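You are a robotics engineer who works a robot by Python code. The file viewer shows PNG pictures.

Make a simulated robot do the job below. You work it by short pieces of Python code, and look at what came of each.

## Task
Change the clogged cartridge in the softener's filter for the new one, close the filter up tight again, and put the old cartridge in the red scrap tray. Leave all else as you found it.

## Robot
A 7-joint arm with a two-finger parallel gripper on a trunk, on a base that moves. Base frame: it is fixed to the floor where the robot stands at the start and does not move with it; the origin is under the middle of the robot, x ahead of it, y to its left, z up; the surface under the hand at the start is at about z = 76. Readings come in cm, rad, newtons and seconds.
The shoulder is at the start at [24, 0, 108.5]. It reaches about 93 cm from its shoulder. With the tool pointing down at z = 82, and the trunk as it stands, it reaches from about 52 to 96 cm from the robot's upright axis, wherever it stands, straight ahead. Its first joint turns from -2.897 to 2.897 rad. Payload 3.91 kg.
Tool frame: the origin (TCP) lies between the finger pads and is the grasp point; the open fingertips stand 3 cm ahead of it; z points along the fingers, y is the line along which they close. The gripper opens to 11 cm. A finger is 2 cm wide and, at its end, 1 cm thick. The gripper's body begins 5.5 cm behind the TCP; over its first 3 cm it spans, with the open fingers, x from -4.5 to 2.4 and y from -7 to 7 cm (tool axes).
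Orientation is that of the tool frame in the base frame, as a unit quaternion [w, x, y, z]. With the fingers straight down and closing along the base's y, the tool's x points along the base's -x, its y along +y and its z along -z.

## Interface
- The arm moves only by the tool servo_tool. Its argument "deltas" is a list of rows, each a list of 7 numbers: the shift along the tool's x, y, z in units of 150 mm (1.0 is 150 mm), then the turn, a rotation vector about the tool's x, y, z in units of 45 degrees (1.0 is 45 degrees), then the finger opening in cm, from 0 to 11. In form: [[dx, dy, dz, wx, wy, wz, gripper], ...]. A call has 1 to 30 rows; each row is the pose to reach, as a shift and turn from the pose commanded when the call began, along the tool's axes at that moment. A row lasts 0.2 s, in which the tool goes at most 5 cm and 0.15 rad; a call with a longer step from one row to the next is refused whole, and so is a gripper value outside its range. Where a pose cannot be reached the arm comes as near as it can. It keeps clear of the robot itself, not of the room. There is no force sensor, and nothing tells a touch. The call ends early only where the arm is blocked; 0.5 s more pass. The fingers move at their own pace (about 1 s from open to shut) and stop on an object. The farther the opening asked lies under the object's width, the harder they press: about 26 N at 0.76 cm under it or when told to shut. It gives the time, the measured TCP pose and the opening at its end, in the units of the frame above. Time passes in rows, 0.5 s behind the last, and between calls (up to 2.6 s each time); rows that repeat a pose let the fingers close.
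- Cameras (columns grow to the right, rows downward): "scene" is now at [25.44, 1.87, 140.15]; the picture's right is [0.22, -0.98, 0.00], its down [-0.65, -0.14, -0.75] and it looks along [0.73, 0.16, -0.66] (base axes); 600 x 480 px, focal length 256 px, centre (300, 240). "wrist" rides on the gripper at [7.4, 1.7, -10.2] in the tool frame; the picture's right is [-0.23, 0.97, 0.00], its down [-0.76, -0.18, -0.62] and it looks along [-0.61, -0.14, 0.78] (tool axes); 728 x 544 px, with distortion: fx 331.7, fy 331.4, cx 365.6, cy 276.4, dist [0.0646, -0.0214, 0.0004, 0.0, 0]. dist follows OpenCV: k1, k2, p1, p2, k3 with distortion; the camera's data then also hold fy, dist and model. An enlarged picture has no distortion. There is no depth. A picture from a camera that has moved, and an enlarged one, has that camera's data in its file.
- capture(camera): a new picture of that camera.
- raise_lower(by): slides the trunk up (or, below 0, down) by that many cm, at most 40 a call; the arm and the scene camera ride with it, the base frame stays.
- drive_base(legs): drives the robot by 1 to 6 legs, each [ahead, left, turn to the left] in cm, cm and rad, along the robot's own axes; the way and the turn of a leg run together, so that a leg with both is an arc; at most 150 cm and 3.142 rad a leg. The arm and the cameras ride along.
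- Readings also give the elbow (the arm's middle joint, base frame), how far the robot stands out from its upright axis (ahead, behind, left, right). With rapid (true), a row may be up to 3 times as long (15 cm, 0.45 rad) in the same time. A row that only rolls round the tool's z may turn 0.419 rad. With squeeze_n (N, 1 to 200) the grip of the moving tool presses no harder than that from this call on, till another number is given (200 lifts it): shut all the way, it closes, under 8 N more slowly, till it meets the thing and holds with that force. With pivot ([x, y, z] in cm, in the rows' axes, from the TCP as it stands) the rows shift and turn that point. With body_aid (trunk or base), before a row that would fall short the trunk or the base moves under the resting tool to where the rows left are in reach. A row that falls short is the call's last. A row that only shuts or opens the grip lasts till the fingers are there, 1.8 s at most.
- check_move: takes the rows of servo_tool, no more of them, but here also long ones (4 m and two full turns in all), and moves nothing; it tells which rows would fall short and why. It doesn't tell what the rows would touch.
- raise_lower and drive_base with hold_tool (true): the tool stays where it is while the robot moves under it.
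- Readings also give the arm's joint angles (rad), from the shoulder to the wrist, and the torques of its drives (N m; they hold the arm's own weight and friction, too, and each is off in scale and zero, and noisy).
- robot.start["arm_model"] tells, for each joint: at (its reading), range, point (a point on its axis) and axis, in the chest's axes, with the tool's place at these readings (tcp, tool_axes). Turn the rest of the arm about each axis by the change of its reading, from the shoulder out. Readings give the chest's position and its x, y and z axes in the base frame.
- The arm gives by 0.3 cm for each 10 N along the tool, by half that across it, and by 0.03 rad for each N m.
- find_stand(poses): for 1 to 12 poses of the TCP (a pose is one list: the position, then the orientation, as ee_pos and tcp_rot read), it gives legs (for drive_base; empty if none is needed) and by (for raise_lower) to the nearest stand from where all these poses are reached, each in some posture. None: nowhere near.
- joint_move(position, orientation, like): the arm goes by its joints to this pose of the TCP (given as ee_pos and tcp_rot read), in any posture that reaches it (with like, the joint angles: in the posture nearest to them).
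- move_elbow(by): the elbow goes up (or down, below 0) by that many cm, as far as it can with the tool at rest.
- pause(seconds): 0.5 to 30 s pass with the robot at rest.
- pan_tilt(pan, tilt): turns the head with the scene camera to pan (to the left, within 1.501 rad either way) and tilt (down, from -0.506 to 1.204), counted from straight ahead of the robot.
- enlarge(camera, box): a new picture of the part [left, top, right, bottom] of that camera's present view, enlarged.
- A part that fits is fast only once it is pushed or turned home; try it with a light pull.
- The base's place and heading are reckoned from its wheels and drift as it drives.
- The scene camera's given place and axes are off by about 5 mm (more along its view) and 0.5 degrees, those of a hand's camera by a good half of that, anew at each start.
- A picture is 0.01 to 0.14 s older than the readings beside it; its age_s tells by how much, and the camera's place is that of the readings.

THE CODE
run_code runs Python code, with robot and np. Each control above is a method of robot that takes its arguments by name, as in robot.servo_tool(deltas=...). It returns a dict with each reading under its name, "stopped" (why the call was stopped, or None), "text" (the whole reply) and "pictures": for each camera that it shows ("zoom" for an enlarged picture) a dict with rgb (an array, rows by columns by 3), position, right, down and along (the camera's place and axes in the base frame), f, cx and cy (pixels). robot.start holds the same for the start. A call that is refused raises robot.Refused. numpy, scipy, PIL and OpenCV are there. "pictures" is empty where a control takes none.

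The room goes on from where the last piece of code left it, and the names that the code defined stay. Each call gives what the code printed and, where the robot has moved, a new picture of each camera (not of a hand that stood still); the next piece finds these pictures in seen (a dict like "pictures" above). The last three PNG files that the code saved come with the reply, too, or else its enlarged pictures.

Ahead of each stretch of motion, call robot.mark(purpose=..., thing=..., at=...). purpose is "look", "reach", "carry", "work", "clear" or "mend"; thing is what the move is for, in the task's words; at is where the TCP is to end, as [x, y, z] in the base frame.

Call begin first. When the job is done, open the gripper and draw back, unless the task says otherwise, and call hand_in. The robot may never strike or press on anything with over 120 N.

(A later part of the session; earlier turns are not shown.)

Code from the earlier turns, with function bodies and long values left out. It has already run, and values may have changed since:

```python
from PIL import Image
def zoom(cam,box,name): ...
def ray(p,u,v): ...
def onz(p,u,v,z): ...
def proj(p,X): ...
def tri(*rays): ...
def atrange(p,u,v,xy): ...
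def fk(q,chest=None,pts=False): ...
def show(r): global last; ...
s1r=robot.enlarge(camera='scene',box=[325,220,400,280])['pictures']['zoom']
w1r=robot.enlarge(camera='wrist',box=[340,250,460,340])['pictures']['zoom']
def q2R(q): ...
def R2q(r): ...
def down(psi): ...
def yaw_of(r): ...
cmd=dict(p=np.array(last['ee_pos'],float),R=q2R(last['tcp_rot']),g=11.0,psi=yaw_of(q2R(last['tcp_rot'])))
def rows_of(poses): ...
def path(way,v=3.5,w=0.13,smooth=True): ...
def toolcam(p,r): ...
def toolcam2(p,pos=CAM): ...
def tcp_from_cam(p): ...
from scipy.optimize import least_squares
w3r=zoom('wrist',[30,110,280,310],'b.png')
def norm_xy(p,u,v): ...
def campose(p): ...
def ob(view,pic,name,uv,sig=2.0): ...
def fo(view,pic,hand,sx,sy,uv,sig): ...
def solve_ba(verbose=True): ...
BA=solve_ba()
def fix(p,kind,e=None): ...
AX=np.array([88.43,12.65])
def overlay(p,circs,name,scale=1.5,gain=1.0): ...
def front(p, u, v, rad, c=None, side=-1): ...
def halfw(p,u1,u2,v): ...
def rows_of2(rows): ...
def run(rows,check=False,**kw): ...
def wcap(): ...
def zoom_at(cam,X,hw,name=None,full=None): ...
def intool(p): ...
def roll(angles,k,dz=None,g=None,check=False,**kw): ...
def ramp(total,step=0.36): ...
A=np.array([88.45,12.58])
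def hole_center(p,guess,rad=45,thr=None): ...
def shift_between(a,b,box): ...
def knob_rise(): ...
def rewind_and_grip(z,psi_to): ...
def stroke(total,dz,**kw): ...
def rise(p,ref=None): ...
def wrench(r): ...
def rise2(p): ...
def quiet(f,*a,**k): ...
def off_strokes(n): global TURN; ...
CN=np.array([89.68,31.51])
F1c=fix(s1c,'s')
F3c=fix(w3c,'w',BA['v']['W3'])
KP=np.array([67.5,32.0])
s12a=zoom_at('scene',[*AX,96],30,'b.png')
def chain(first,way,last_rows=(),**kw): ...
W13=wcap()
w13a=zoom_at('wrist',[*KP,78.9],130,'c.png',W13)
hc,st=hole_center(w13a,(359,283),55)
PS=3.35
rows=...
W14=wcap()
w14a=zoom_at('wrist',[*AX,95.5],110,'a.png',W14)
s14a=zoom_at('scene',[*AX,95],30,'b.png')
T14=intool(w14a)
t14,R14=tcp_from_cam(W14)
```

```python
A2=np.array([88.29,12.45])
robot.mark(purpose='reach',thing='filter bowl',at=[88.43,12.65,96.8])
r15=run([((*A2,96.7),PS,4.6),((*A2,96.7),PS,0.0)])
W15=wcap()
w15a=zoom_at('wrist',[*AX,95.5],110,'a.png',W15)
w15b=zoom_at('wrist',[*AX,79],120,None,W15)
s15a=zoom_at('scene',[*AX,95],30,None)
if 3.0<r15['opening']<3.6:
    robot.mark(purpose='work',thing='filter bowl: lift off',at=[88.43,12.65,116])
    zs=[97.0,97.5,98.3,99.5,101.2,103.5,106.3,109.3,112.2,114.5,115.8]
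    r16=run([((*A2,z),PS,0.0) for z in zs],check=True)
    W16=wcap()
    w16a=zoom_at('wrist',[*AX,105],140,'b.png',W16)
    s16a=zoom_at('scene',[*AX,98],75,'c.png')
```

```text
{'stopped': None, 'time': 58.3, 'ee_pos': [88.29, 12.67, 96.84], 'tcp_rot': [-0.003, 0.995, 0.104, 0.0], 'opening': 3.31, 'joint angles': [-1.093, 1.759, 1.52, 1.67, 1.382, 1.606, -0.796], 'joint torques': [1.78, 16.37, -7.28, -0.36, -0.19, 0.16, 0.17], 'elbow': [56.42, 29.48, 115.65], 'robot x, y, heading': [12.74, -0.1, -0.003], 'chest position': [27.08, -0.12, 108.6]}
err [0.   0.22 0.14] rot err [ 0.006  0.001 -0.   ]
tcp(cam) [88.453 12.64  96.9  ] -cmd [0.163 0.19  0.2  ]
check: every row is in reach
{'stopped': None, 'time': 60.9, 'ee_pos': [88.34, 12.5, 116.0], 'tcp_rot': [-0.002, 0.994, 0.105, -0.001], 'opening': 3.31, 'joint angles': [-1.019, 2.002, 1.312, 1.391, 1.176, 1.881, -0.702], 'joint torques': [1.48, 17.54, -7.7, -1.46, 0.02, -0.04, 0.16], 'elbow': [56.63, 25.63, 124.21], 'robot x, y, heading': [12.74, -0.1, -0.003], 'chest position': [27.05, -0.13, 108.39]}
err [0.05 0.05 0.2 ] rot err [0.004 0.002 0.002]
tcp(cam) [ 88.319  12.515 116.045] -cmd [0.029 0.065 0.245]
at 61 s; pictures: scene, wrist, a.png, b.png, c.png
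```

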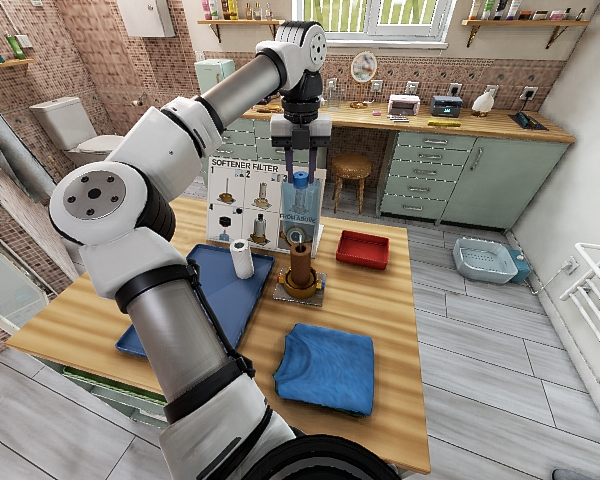

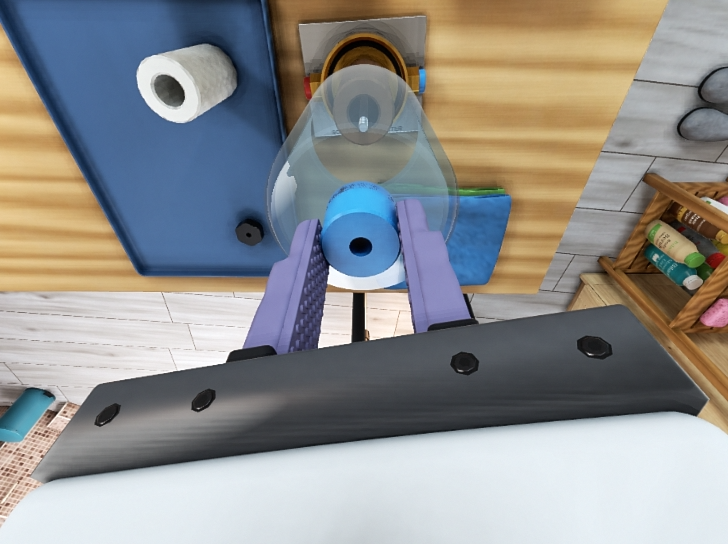

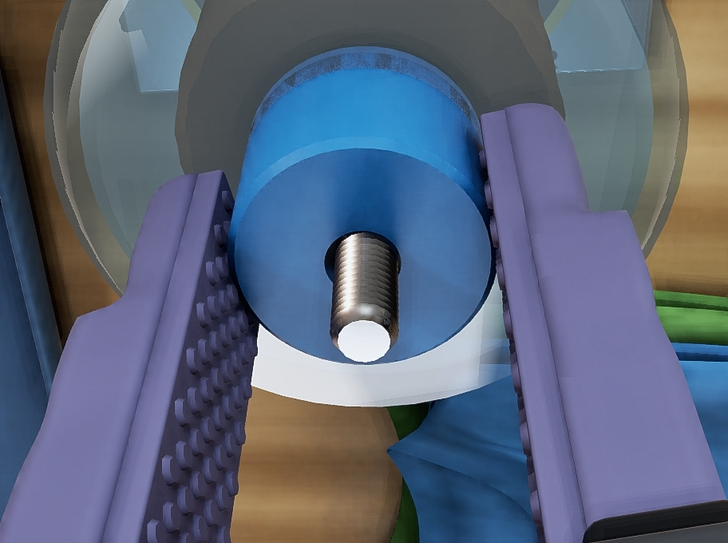

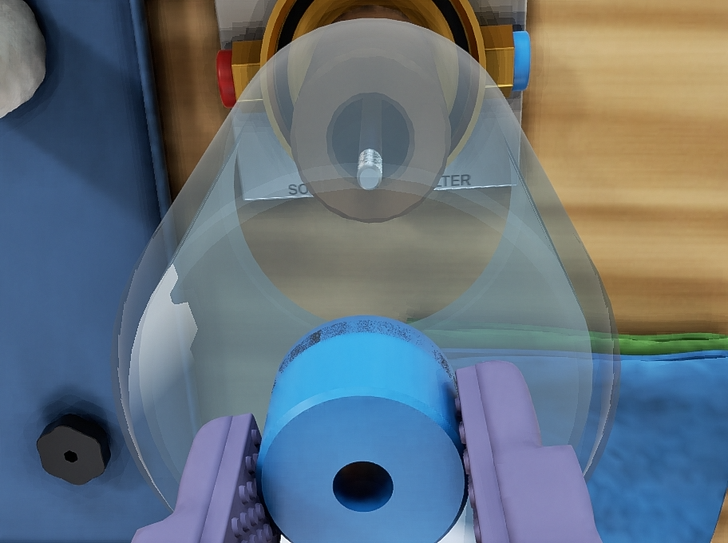

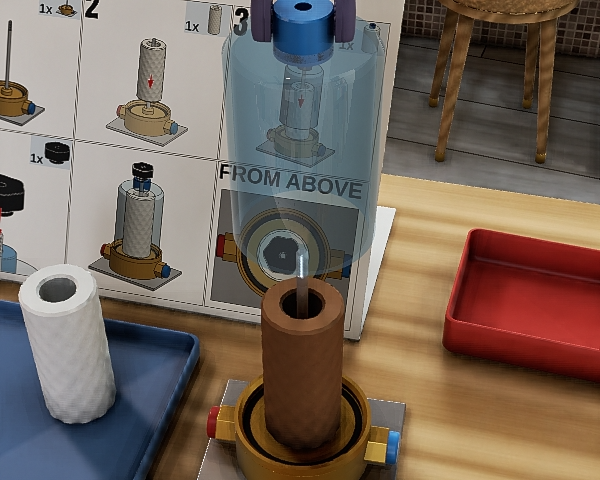

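```python
s16b=zoom_at('scene',[*AX,97],38,None)
overlay(s16b,[(*AX,99.0,4.5),(*AX,92.3,2.9),(*AX,97.12,0.4)],'a.png',1.6)
T16=intool(w16a)
overlay(T16,[(-0.05,0,17.0,4.5),(-0.05,0,1.4,1.6),(-0.05,0,1.4,0.48)],'b.png',1.6)
print('bowl front bottom',front(s16a,303,279,4.5),'wrist',front(T16,370,18,4.5,(-0.05,0)))
print('old top',tri(ray(s16a,303,303),ray(w16a,371,135)),'rod tip',tri(ray(s16a,302.5,252),ray(w16a,369,179)))
print('rod in tool',onz(T16,369,179,116.05-97.12), 'neck hole',onz(T16,362.5,486.5,1.4))
print('knob on tray',onz(w16a,70,457,79.0))
s16c=zoom_at('scene',[*AX,81],38,'c.png')
```

```text
bowl front bottom [84.027 11.721 98.825] wrist [ 4.332  1.024 18.397]
old top (array([88.632, 12.653, 92.321]), [np.float64(0.07132091982926189), np.float64(0.07132091982926354)]) rod tip (array([88.412, 12.657, 97.116]), [np.float64(0.04412459997993146), np.float64(0.04412459997993256)])
rod in tool [ 0.068 -0.026 18.93 ] neck hole [ 0.111 -0.006  1.4  ]
knob on tray [67.414 32.159 79.   ]
at 61 s; pictures: a.png, b.png, c.png
```

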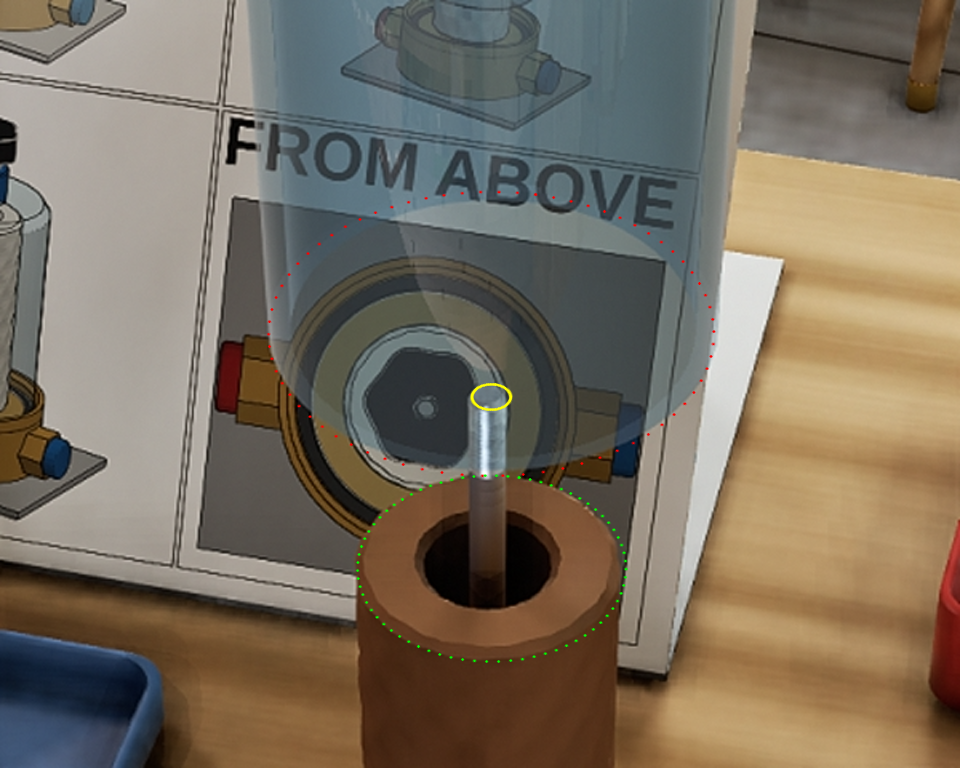

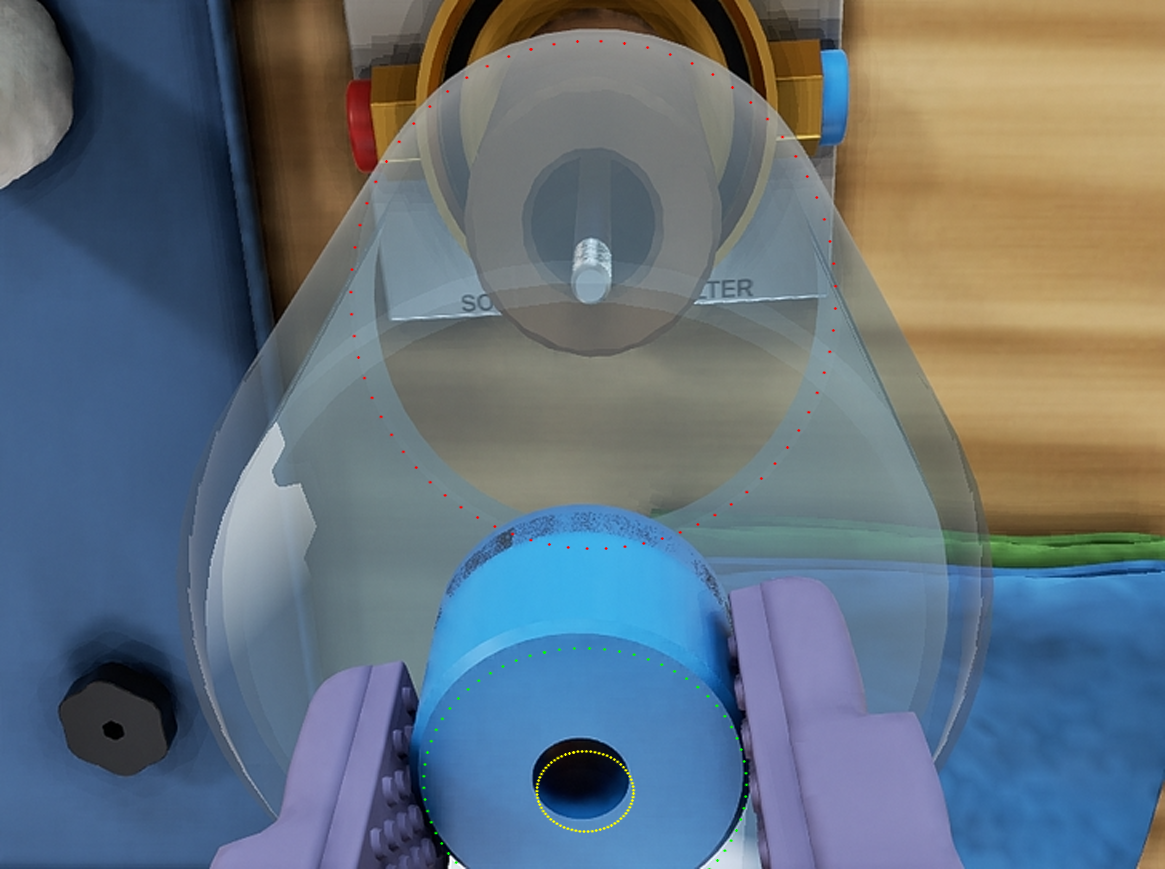

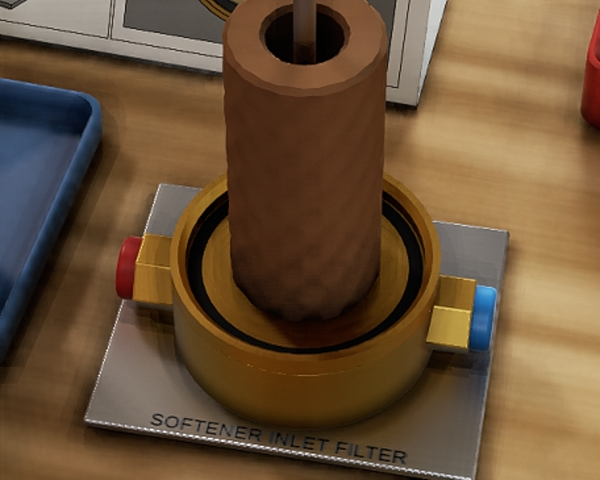

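```python
BP=np.array([77.5,42.0])
robot.mark(purpose='carry',thing='filter bowl to the blue tray',at=[*BP,93.7])
rows=chain([],[((85,19,116.2),PS,0),((79.5,34,112),PS,0),((77.8,41,105),PS,0),((*BP,99),PS,0),((*BP,94.9),PS,0)],[((*BP,94.1),PS,0.0),((*BP,93.7),PS,0.0),((*BP,93.5),PS,0.0)],v=3.6)
r17=run(rows,check=True)
W17=wcap()
w17a=zoom_at('wrist',[*BP,82],140,'a.png',W17)
s17a=zoom_at('scene',[*BP,84],55,'b.png')
```

```text
check: every row is in reach
{'stopped': None, 'time': 64.7, 'ee_pos': [77.5, 42.01, 93.57], 'tcp_rot': [-0.002, 0.994, 0.105, -0.001], 'opening': 3.31, 'joint angles': [-1.536, 1.665, 1.531, 1.45, 1.487, 1.621, -0.129], 'joint torques': [1.21, 20.31, -9.23, 0.19, -0.1, 0.03, 0.16], 'elbow': [42.21, 35.59, 112.05], 'robot x, y, heading': [12.74, -0.1, -0.003], 'chest position': [26.96, -0.07, 108.54]}
err [0.   0.01 0.07] rot err [0.004 0.002 0.002]
tcp(cam) [77.438 41.939 93.713] -cmd [-0.062 -0.061  0.213]
at 65 s; pictures: scene, wrist, a.png, b.png
```

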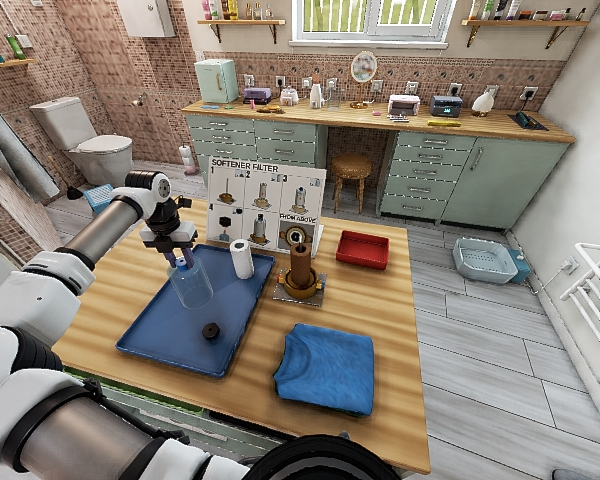

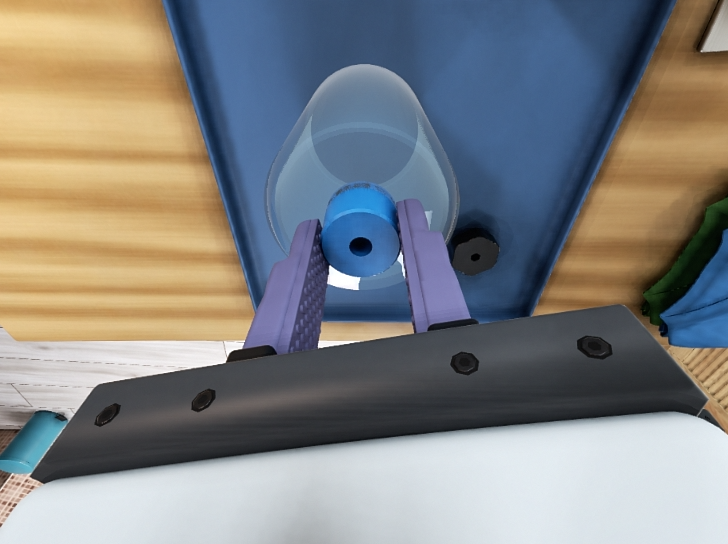

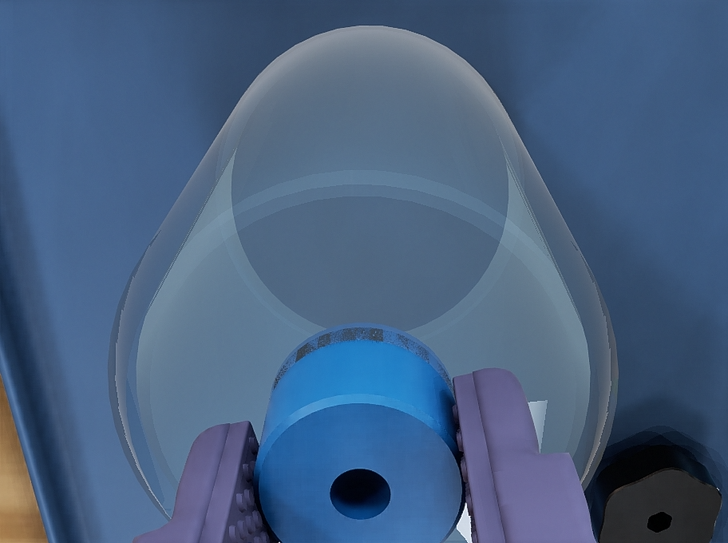

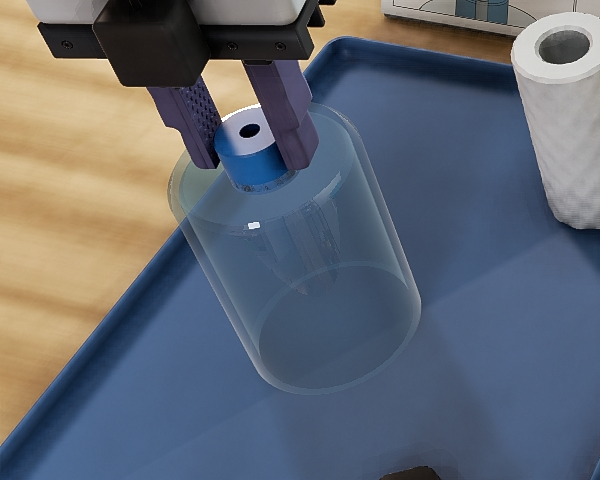

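```python
robot.mark(purpose='clear',thing='filter bowl',at=[*BP,97])
r18=run([((*BP,93.38),PS,0.0),((*BP,93.38),PS,6.0)])
W18=wcap();w18a=zoom_at('wrist',[*BP,92.2],110,'c.png',W18)
robot.mark(purpose='reach',thing='old cartridge',at=[88.43,12.65,92.7])
A3=np.array([88.33,12.50])
rows=chain([((*BP,95.0),PS,6.0)],[((*BP,98.0),PS,6.4),((80.5,33,101.5),PS,8.0),((86.5,17,102.3),PS,8.0),((*A3,100),PS,8.0),((*A3,92.55),PS,8.0)],v=4.0)
rows=[(p,a,(8.0 if g>6.9 else g)) for p,a,g in rows]
r19=run(rows,check=True)
W19=wcap()
w19a=zoom_at('wrist',[*AX,92.3],140,'a.png',W19)
s19a=zoom_at('scene',[*AX,92],35,'b.png')
```

```text
{'stopped': None, 'time': 65.5, 'ee_pos': [77.49, 42.0, 93.54], 'tcp_rot': [-0.002, 0.995, 0.104, -0.001], 'opening': 6.0, 'joint angles': [-1.536, 1.663, 1.532, 1.45, 1.487, 1.62, -0.129], 'joint torques': [1.26, 18.93, -7.96, 0.22, -0.03, -0.02, 0.14], 'elbow': [41.8, 35.62, 112.06], 'robot x, y, heading': [12.74, -0.1, -0.003], 'chest position': [26.96, -0.07, 108.54]}
err [-0.01  0.    0.16] rot err [ 0.004  0.002 -0.   ]
tcp(cam) [77.442 42.141 93.473] -cmd [-0.058  0.141  0.093]
check: every row is in reach
{'stopped': None, 'time': 68.5, 'ee_pos': [88.4, 12.35, 92.51], 'tcp_rot': [-0.002, 0.995, 0.104, 0.0], 'opening': 7.97, 'joint angles': [-1.086, 1.724, 1.592, 1.686, 1.424, 1.534, -0.806], 'joint torques': [1.34, 17.24, -8.47, -0.28, -0.01, -0.04, 0.16], 'elbow': [56.74, 29.68, 114.19], 'robot x, y, heading': [12.74, -0.1, -0.003], 'chest position': [26.95, -0.07, 108.54]}
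err [ 0.07 -0.15 -0.04] rot err [ 0.004  0.    -0.   ]
tcp(cam) [88.61  12.424 92.625] -cmd [ 0.28  -0.076  0.075]
at 69 s; pictures: scene, wrist, c.png, a.png, b.png
```

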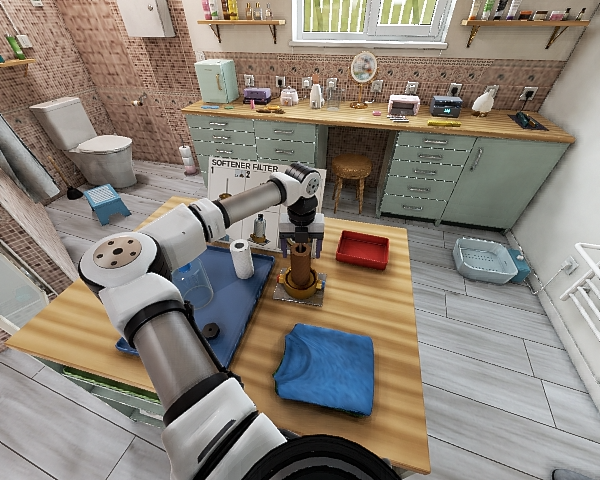

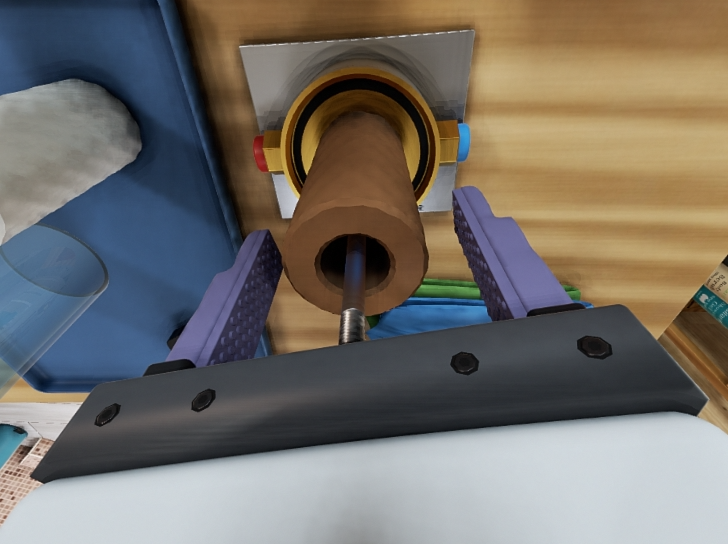

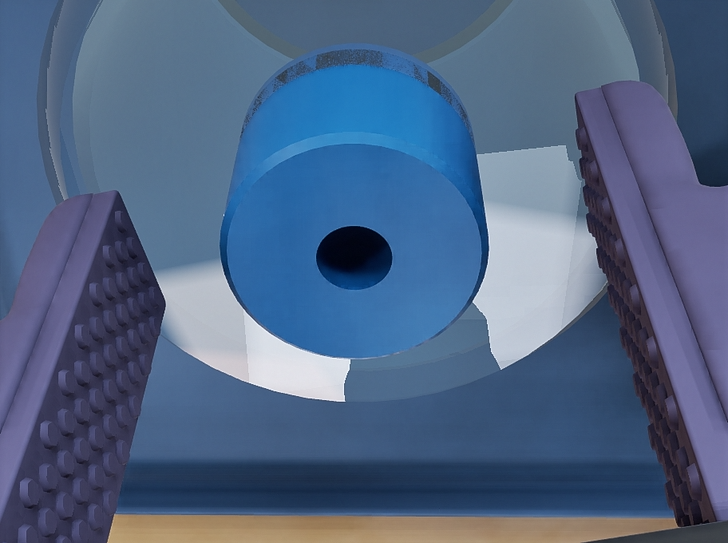

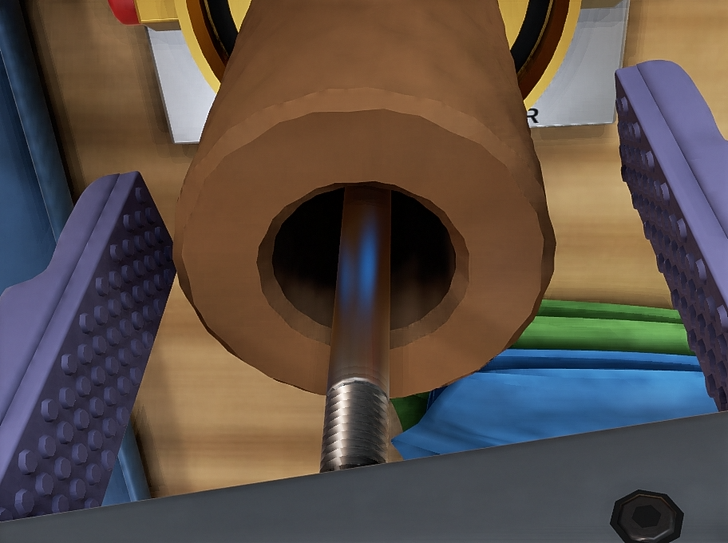

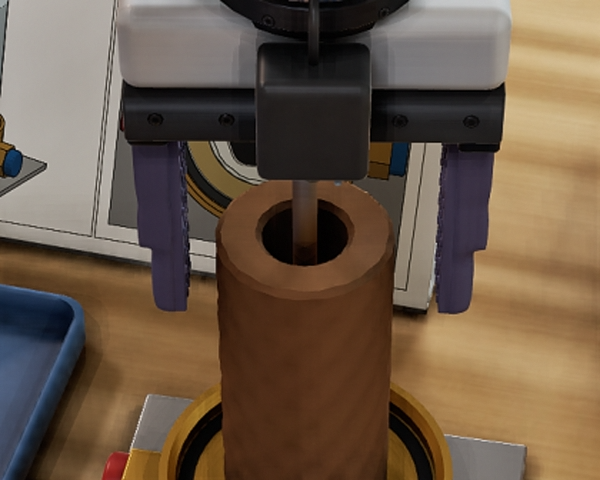

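```python
T19=intool(w19a);T18=intool(w18a)
def fitc(T,uvs,z):
    pts=np.array([onz(T,*uv,z) for uv in uvs])[:,:2]
    f=least_squares(lambda c:np.linalg.norm(pts-c[:2],axis=1)-c[2],[*pts.mean(0),1.6]);return f.x
for z in (0.2,0.35,0.5): print(z,fitc(T19,[(257,262),(470,258),(366,181),(290,325),(440,325)],z))
print('bowl hole after release',onz(T18,354,258,1.2),onz(T18,354,258,1.4),fitc(T18,[(227,250),(483,250),(356,143),(356,358)],1.25))
Fr=fix(s1r,'s');Fw=fix(w1r,'w',BA['v']['W1']);Fw3=fix(w3r,'w',BA['v']['W3'])
for n,a,b,c in [('NR',(498,342),(93,230),(101,117)),('FR',(513,147),(150,488),(134,380)),('NL',(94,259),(617,167),(583,274)),('FL',(146,84),(623,440),None)]:
    rs=[ray(Fr,*a),ray(Fw,*b)]+([ray(Fw3,*c)] if c else [])
    print(n,tri(*rs))
print('floor corner FR',tri(ray(Fr,485,208),ray(Fw,162,413),ray(Fw3,192,337)))
RP=np.array([105.6,-5.0])
tst=[((*A3,100),PS,0),((*A3,111.5),PS,0),((96,4,110),PS-0.15,0),((103,-3,102),PS-0.3,0),((*RP,95),PS-0.35,0),((*RP,89.3),PS-0.35,0)]
print(robot.check_move(deltas=rows_of2(tst))['text'])
```

```text
0.2 [-0.025 -0.238  1.582]
0.35 [-0.135 -0.27   1.605]
0.5 [-0.244 -0.302  1.628]
bowl hole after release [0.306 0.061 1.2  ] [0.179 0.028 1.4  ] [0.268 0.065 1.567]
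NR (array([100.931, -13.328,  79.914]), [np.float64(0.13364553118634565), np.float64(0.09732542275831509), np.float64(0.1487990569237822)])
FR (array([112.951, -14.293,  80.135]), [np.float64(0.06478796686456613), np.float64(0.07671038392134054), np.float64(0.043176079941279324)])
NL (array([101.621,   3.222,  80.434]), [np.float64(0.05225044468733102), np.float64(0.0869004851075788), np.float64(0.07286057097931463)])
FL (array([113.679,   2.199,  80.52 ]), [np.float64(0.18020610069594434), np.float64(0.18020610069594628)])
floor corner FR (array([112.635, -13.816,  76.793]), [np.float64(0.1670248848588689), np.float64(0.10461881176097969), np.float64(0.1532200658719994)])
every row is in reach
at 69 s; pictures: scene, wrist
```

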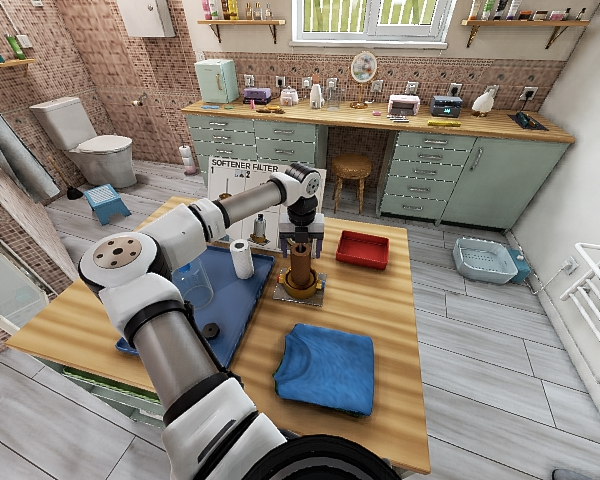

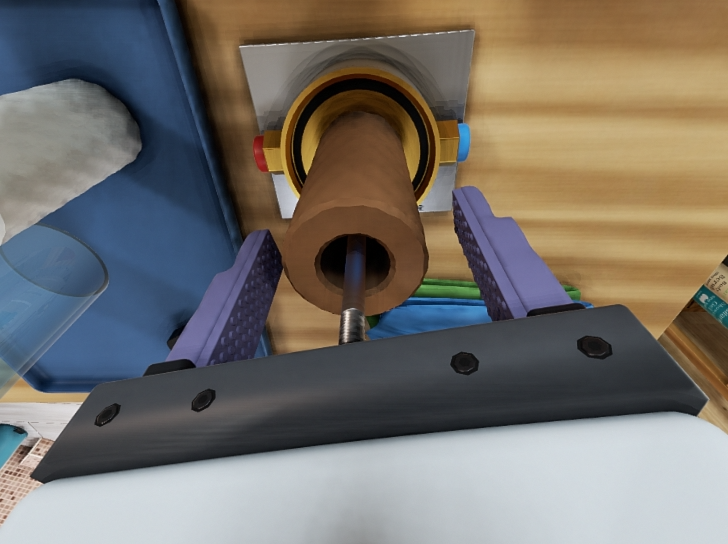

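```python
A4=np.array([88.28,12.66])
r20=run([((*A4,92.55),PS,6.8),((*A4,92.55),PS,0.0)])
W20=wcap();w20a=zoom_at('wrist',[*AX,92.3],140,'a.png',W20)
if 5.2<r20['opening']<6.0:
    robot.mark(purpose='work',thing='old cartridge: pull off the rod',at=[88.43,12.65,111.5])
    zs=[92.85,93.3,93.9,94.8,96.2,98.3,101,104,107,109.6,111.2]
    A5=np.array([88.33,12.58])
    r21=run([((*(A4+(A5-A4)*min(1,i/6)),z),PS,0.0) for i,z in enumerate(zs)],check=True)
    W21=wcap()
    w21a=zoom_at('wrist',[*AX,111],140,'b.png',W21)
    s21a=zoom_at('scene',[*AX,94],75,'c.png')
```

```text
{'stopped': None, 'time': 69.9, 'ee_pos': [88.34, 12.5, 92.69], 'tcp_rot': [-0.002, 0.995, 0.104, 0.0], 'opening': 5.76, 'joint angles': [-1.093, 1.726, 1.59, 1.688, 1.424, 1.534, -0.803], 'joint torques': [1.42, 17.28, -8.21, -0.42, -0.04, -0.01, 0.15], 'elbow': [56.49, 29.7, 114.12], 'robot x, y, heading': [12.74, -0.1, -0.003], 'chest position': [26.95, -0.07, 108.54]}
err [ 0.06 -0.16  0.14] rot err [ 0.004  0.    -0.   ]
tcp(cam) [88.327 12.638 92.762] -cmd [ 0.047 -0.022  0.212]
check: every row is in reach
{'stopped': None, 'time': 72.7, 'ee_pos': [88.18, 12.71, 111.2], 'tcp_rot': [-0.002, 0.995, 0.104, 0.0], 'opening': 5.76, 'joint angles': [-1.059, 1.95, 1.36, 1.492, 1.204, 1.796, -0.726], 'joint torques': [1.46, 16.89, -7.55, -1.42, 0.05, -0.08, 0.1], 'elbow': [56.12, 27.22, 122.55], 'robot x, y, heading': [12.74, -0.1, -0.003], 'chest position': [26.96, -0.07, 108.51]}
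err [-0.15  0.13  0.  ] rot err [ 0.004  0.    -0.   ]
tcp(cam) [ 88.293  12.846 111.265] -cmd [-0.037  0.266  0.065]
at 73 s; pictures: scene, wrist, a.png, b.png, c.png
```

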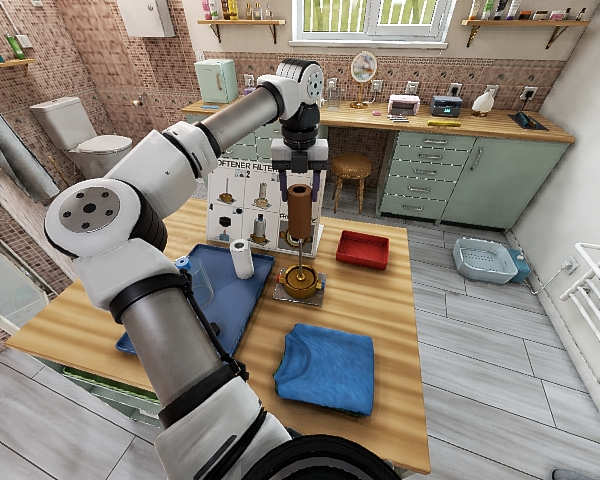

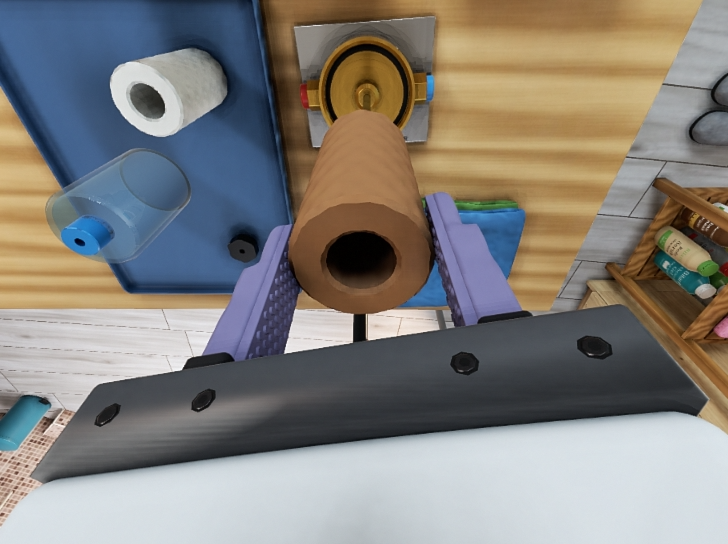

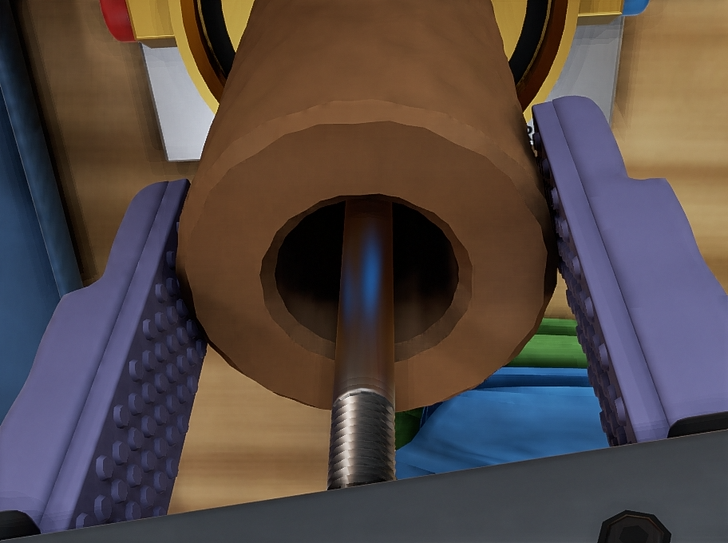

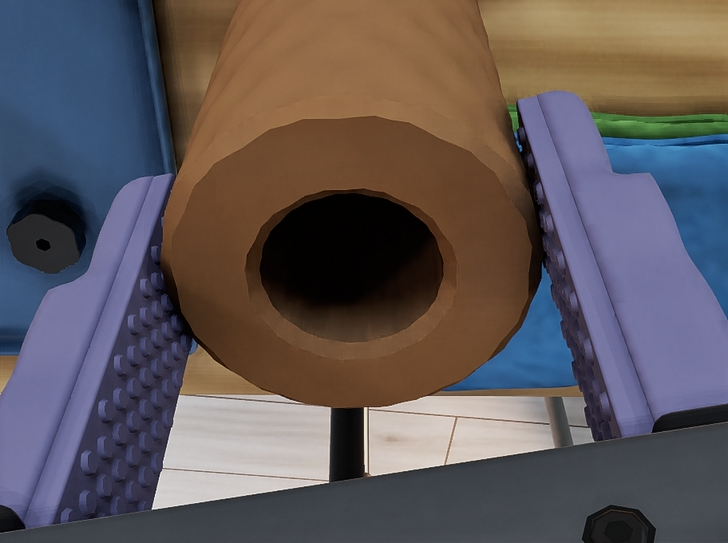

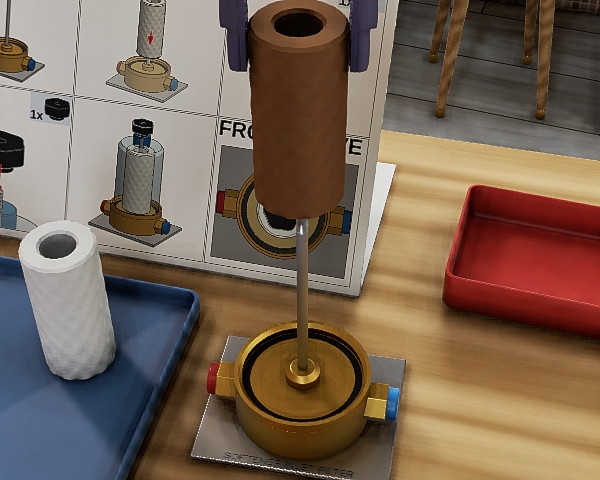

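```python
print('old bottom front',front(s21a,300,219,2.8,(88.3,12.75)))
s21b=zoom_at('scene',[*AX,80],28,'a.png')
w21c=zoom_at('wrist',[*CN,86],75,'b.png',W21)
w21d=zoom_at('wrist',[*BP,88],90,None,W21)
RP=np.array([106.0,-5.2])
robot.mark(purpose='carry',thing='old cartridge to the red scrap tray',at=[*RP,89.4])
PR=PS-0.35
rows=chain([],[((90.5,10.3,112.0),PS-0.04,0),((97,3.5,109),PS-0.15,0),((103.8,-3,101.5),PS-0.3,0),((*RP,95.5),PR,0),((*RP,90.6),PR,0)],[((*RP,89.8),PR,0.0),((*RP,89.4),PR,0.0),((*RP,89.2),PR,0.0)],v=3.6)
r22=run(rows,check=True)
if 'ee_pos' in r22:
    W22=wcap()
    s22a=zoom_at('scene',[*RP,83],45,'c.png')
```

```text
old bottom front [85.548 12.232 98.734]
check: every row is in reach
{'stopped': None, 'time': 76.0, 'ee_pos': [105.93, -5.11, 89.07], 'tcp_rot': [-0.003, 0.998, -0.07, -0.001], 'opening': 5.76, 'joint angles': [-0.319, 1.628, 1.667, 0.785, 1.463, 1.546, -0.323], 'joint torques': [1.18, 23.88, -5.24, 0.34, -0.01, -0.07, 0.13], 'elbow': [72.36, 7.93, 110.32], 'robot x, y, heading': [12.74, -0.1, -0.003], 'chest position': [26.95, -0.08, 108.51]}
err [-0.07  0.09 -0.13] rot err [0.006 0.002 0.002]
tcp(cam) [105.998  -5.09   89.2  ] -cmd [-0.002  0.11   0.   ]
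at 76 s; pictures: scene, wrist, a.png, b.png, c.png
```

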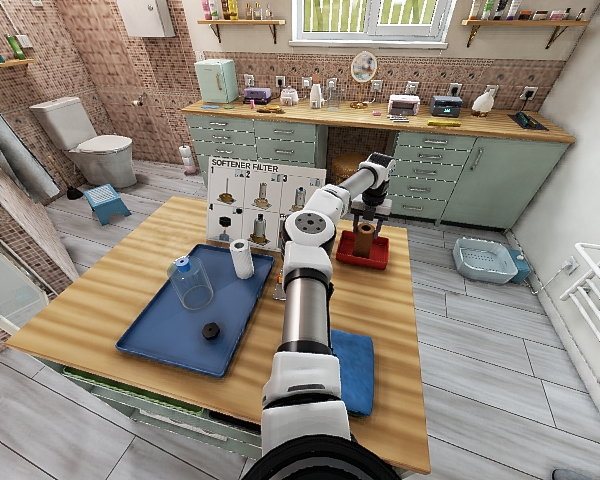

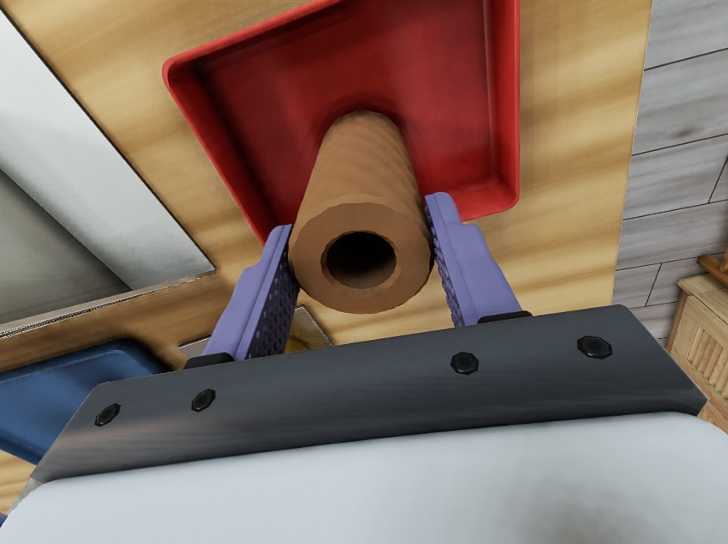

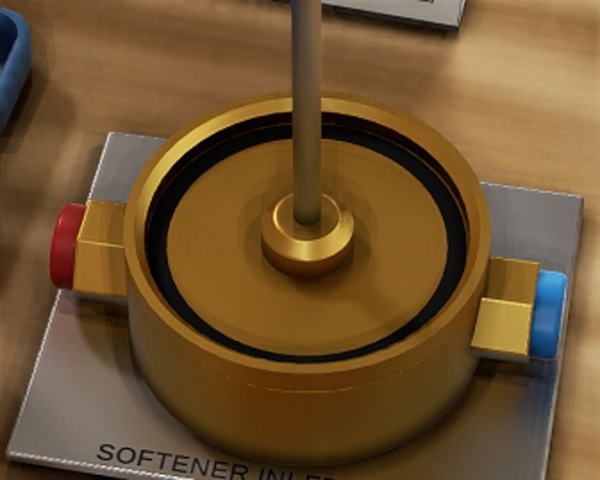

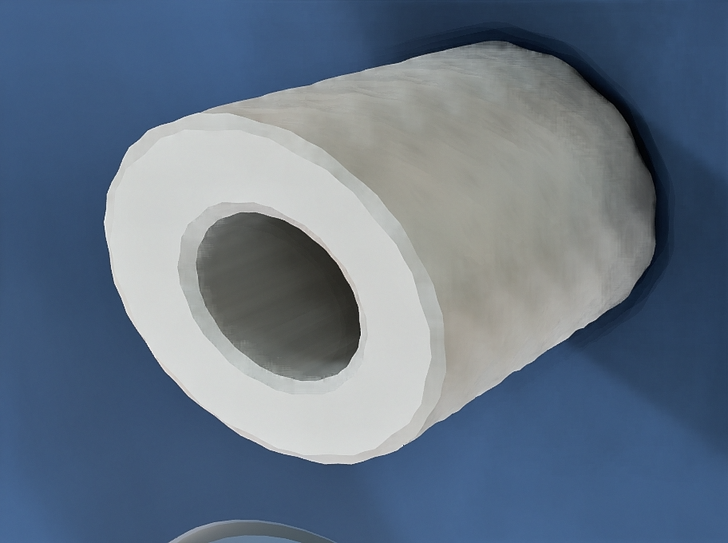

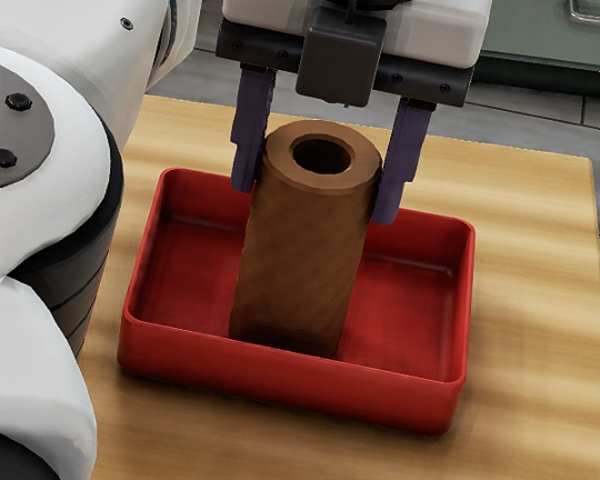

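```python
print('new top',tri(ray(w21c,270,297),ray(F3c,453,405),ray(F1c,263,121)))
for z in (88.9,89.0,89.1): print(z,fitc(w21c,[(178,270),(225,202),(368,330),(315,394),(215,340),(335,255)],z))
robot.mark(purpose='clear',thing='old cartridge',at=[*RP,94])
r23=run([((*RP,89.05),PR,0.0),((*RP,89.05),PR,8.0)])
W23=wcap();w23a=zoom_at('wrist',[*RP,88.8],140,None,W23)
Image.fromarray(W23['rgb']).save('c.png')
robot.mark(purpose='reach',thing='new cartridge',at=[*CN,89.4])
CA=CN+[-0.08,-0.05]
rows=chain([((*RP,90.8),PR,8.0)],[((*RP,94.5),PR,8.0),((100,2,101.5),PR+0.1,8.0),((92,16,103.5),PR+0.25,8.0),((89.8,28,100.5),PS,8.0),((*CA,95.5),PS,8.0),((*CA,89.3),PS,8.0)],v=4.0)
r24=run(rows,check=True)
W24=wcap()
w24a=zoom_at('wrist',[*CN,89],140,'a.png',W24)
s24a=zoom_at('scene',[*RP,83],45,'b.png')
```

```text
new top (array([89.798, 31.721, 88.872]), [np.float64(0.06951255501276016), np.float64(0.05141471747511394), np.float64(0.11367060429029395)])
88.9 [89.769 31.715  1.571]
89.0 [89.788 31.656  1.566]
89.1 [89.807 31.597  1.561]
{'stopped': None, 'time': 76.9, 'ee_pos': [105.94, -5.03, 89.12], 'tcp_rot': [-0.002, 0.998, -0.07, -0.001], 'opening': 8.04, 'joint angles': [-0.323, 1.628, 1.667, 0.789, 1.463, 1.546, -0.323], 'joint torques': [1.85, 23.42, -5.2, -0.01, -0.02, 0.03, 0.13], 'elbow': [72.56, 7.79, 110.22], 'robot x, y, heading': [12.74, -0.1, -0.003], 'chest position': [26.95, -0.07, 108.51]}
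err [-0.06  0.17  0.07] rot err [0.004 0.002 0.002]
tcp(cam) [105.991  -5.03   89.168] -cmd [-0.009  0.17   0.118]
check: every row is in reach
{'stopped': None, 'time': 80.9, 'ee_pos': [89.42, 31.76, 89.57], 'tcp_rot': [0.001, 0.995, 0.103, 0.0], 'opening': 8.04, 'joint angles': [-1.203, 1.653, 1.63, 1.311, 1.477, 1.534, -0.312], 'joint torques': [1.41, 20.52, -7.96, 0.38, -0.03, 0.02, 0.12], 'elbow': [53.29, 31.88, 111.31], 'robot x, y, heading': [12.74, -0.1, -0.003], 'chest position': [26.96, -0.08, 108.31]}
err [-0.18  0.3   0.27] rot err [-0.002 -0.    -0.002]
tcp(cam) [89.529 31.631 89.607] -cmd [-0.071  0.171  0.307]
at 81 s; pictures: scene, wrist, c.png, a.png, b.png
```

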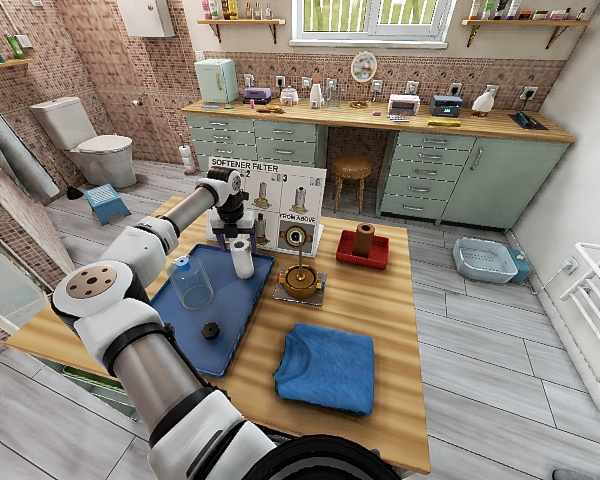

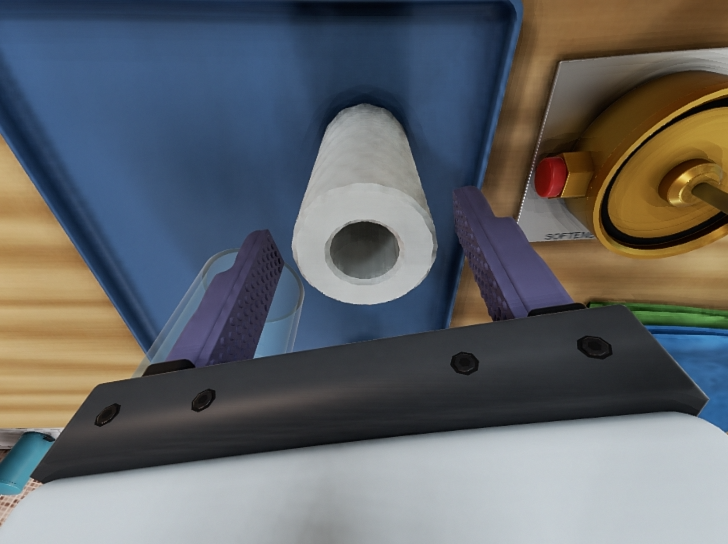

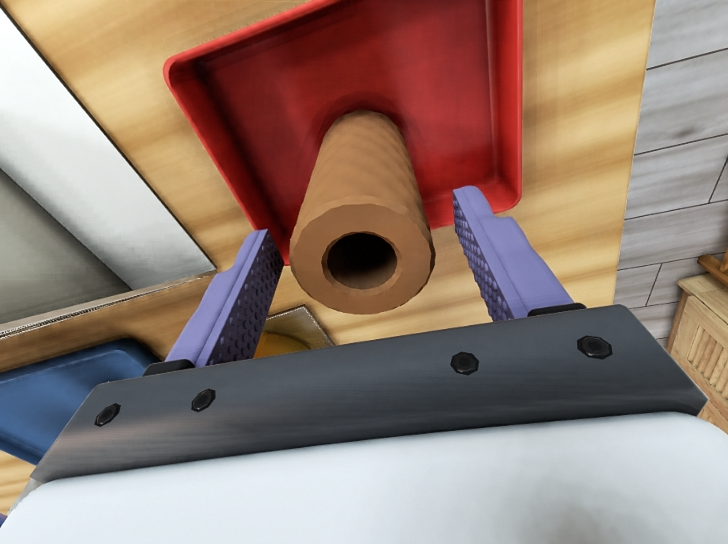

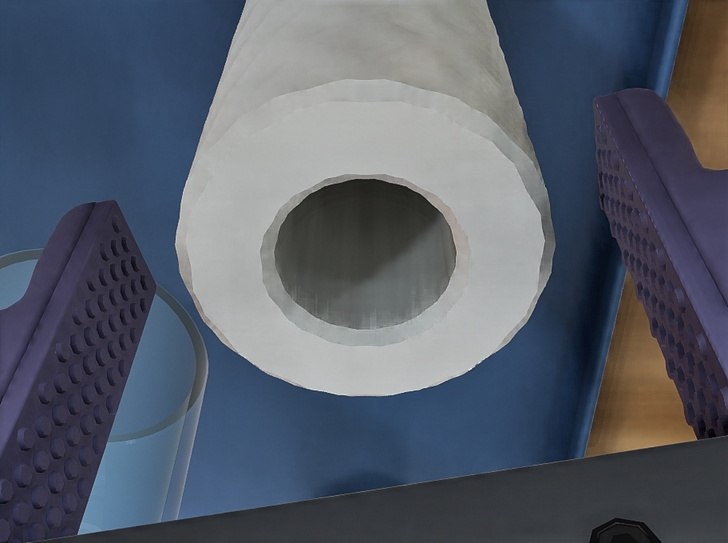

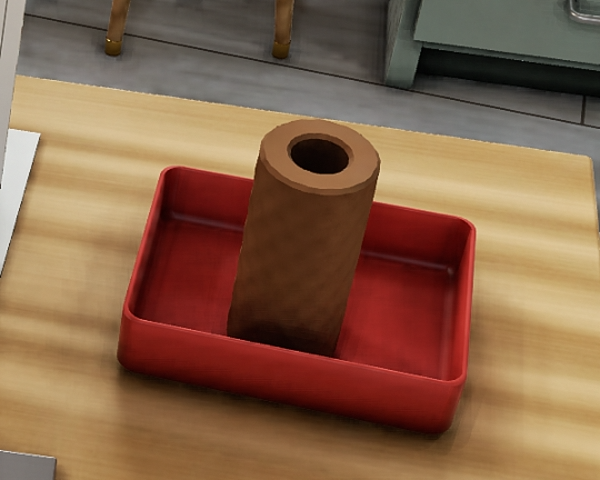

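```python
T24=intool(w24a);T20=intool(w20a);T21=intool(w21a)
for z in (0.45,0.6,0.75): print(z,fitc(T24,[(261,255),(470,255),(366,174),(366,346),(295,322),(440,320)],z))
for z in (0.3,0.45): print('old',z,fitc(T21,[(246,272),(457,270),(352,189),(352,360),(280,337),(425,337)],z))
print(front(T24,366,W24 and 0,2.8) if False else '')
s24b=zoom_at('scene',[*CN,86],35,'a.png')
```

```text
0.45 [0.323 0.221 1.544]
0.6 [0.221 0.196 1.566]
0.75 [0.119 0.172 1.588]
old 0.3 [-0.043 -0.001  1.587]
old 0.45 [-0.152 -0.029  1.61 ]
at 81 s; pictures: a.png
```

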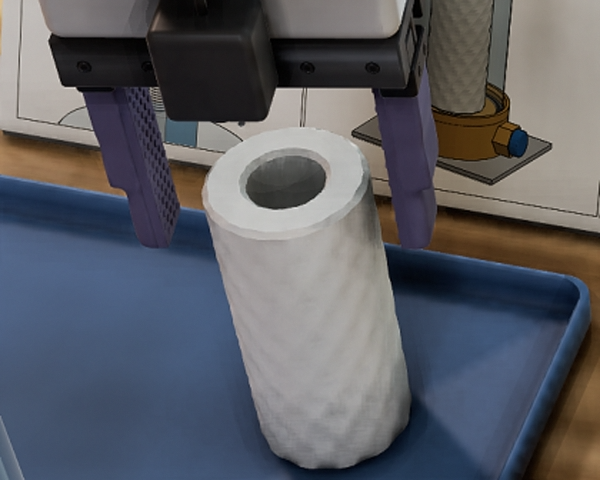

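```python
CB=CA+[0.17,-0.17]
r25=run([((*CB,89.2),PS,6.8),((*CB,89.2),PS,0.0)])
W25=wcap();w25a=zoom_at('wrist',[*CN,89],140,'a.png',W25)
if 5.4<r25['opening']<6.0:
    robot.mark(purpose='carry',thing='new cartridge to the filter',at=[88.43,12.65,111.3])
    A6=np.array([88.36,12.62])
    rows=chain([((*CB,90.0),PS,0.0)],[((*CB,95),PS,0),((89.4,27.5,104.5),PS,0),((88.8,20.5,111),PS,0),((88.5,16,112.2),PS,0),((*A6,111.6),PS,0)],v=3.8)
    r26=run(rows,check=True)
    W26=wcap()
    w26a=zoom_at('wrist',[*AX,100],150,'b.png',W26)
    s26a=zoom_at('scene',[*AX,98],60,'c.png')
```

```text
{'stopped': None, 'time': 82.0, 'ee_pos': [89.65, 31.42, 89.44], 'tcp_rot': [0.0, 0.994, 0.106, 0.0], 'opening': 5.71, 'joint angles': [-1.197, 1.649, 1.632, 1.309, 1.478, 1.531, -0.321], 'joint torques': [1.29, 20.1, -7.76, 0.32, -0.05, -0.04, 0.16], 'elbow': [53.54, 31.88, 110.76], 'robot x, y, heading': [12.74, -0.1, -0.003], 'chest position': [26.96, -0.07, 108.31]}
err [-0.12  0.13  0.24] rot err [-0.    -0.     0.004]
tcp(cam) [89.753 31.454 89.421] -cmd [-0.017  0.164  0.221]
check: every row is in reach
{'stopped': None, 'time': 84.6, 'ee_pos': [88.28, 12.89, 111.61], 'tcp_rot': [-0.001, 0.994, 0.105, 0.0], 'opening': 5.71, 'joint angles': [-1.061, 1.97, 1.377, 1.482, 1.18, 1.784, -0.716], 'joint torques': [1.21, 16.94, -7.75, -2.01, -0.08, -0.03, 0.19], 'elbow': [56.16, 26.9, 123.07], 'robot x, y, heading': [12.74, -0.1, -0.003], 'chest position': [27.01, -0.13, 108.6]}
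err [-0.08  0.27  0.01] rot err [0.002 0.    0.002]
tcp(cam) [ 88.345  12.976 111.65 ] -cmd [-0.015  0.356  0.05 ]
at 85 s; pictures: scene, wrist, a.png, b.png, c.png
```

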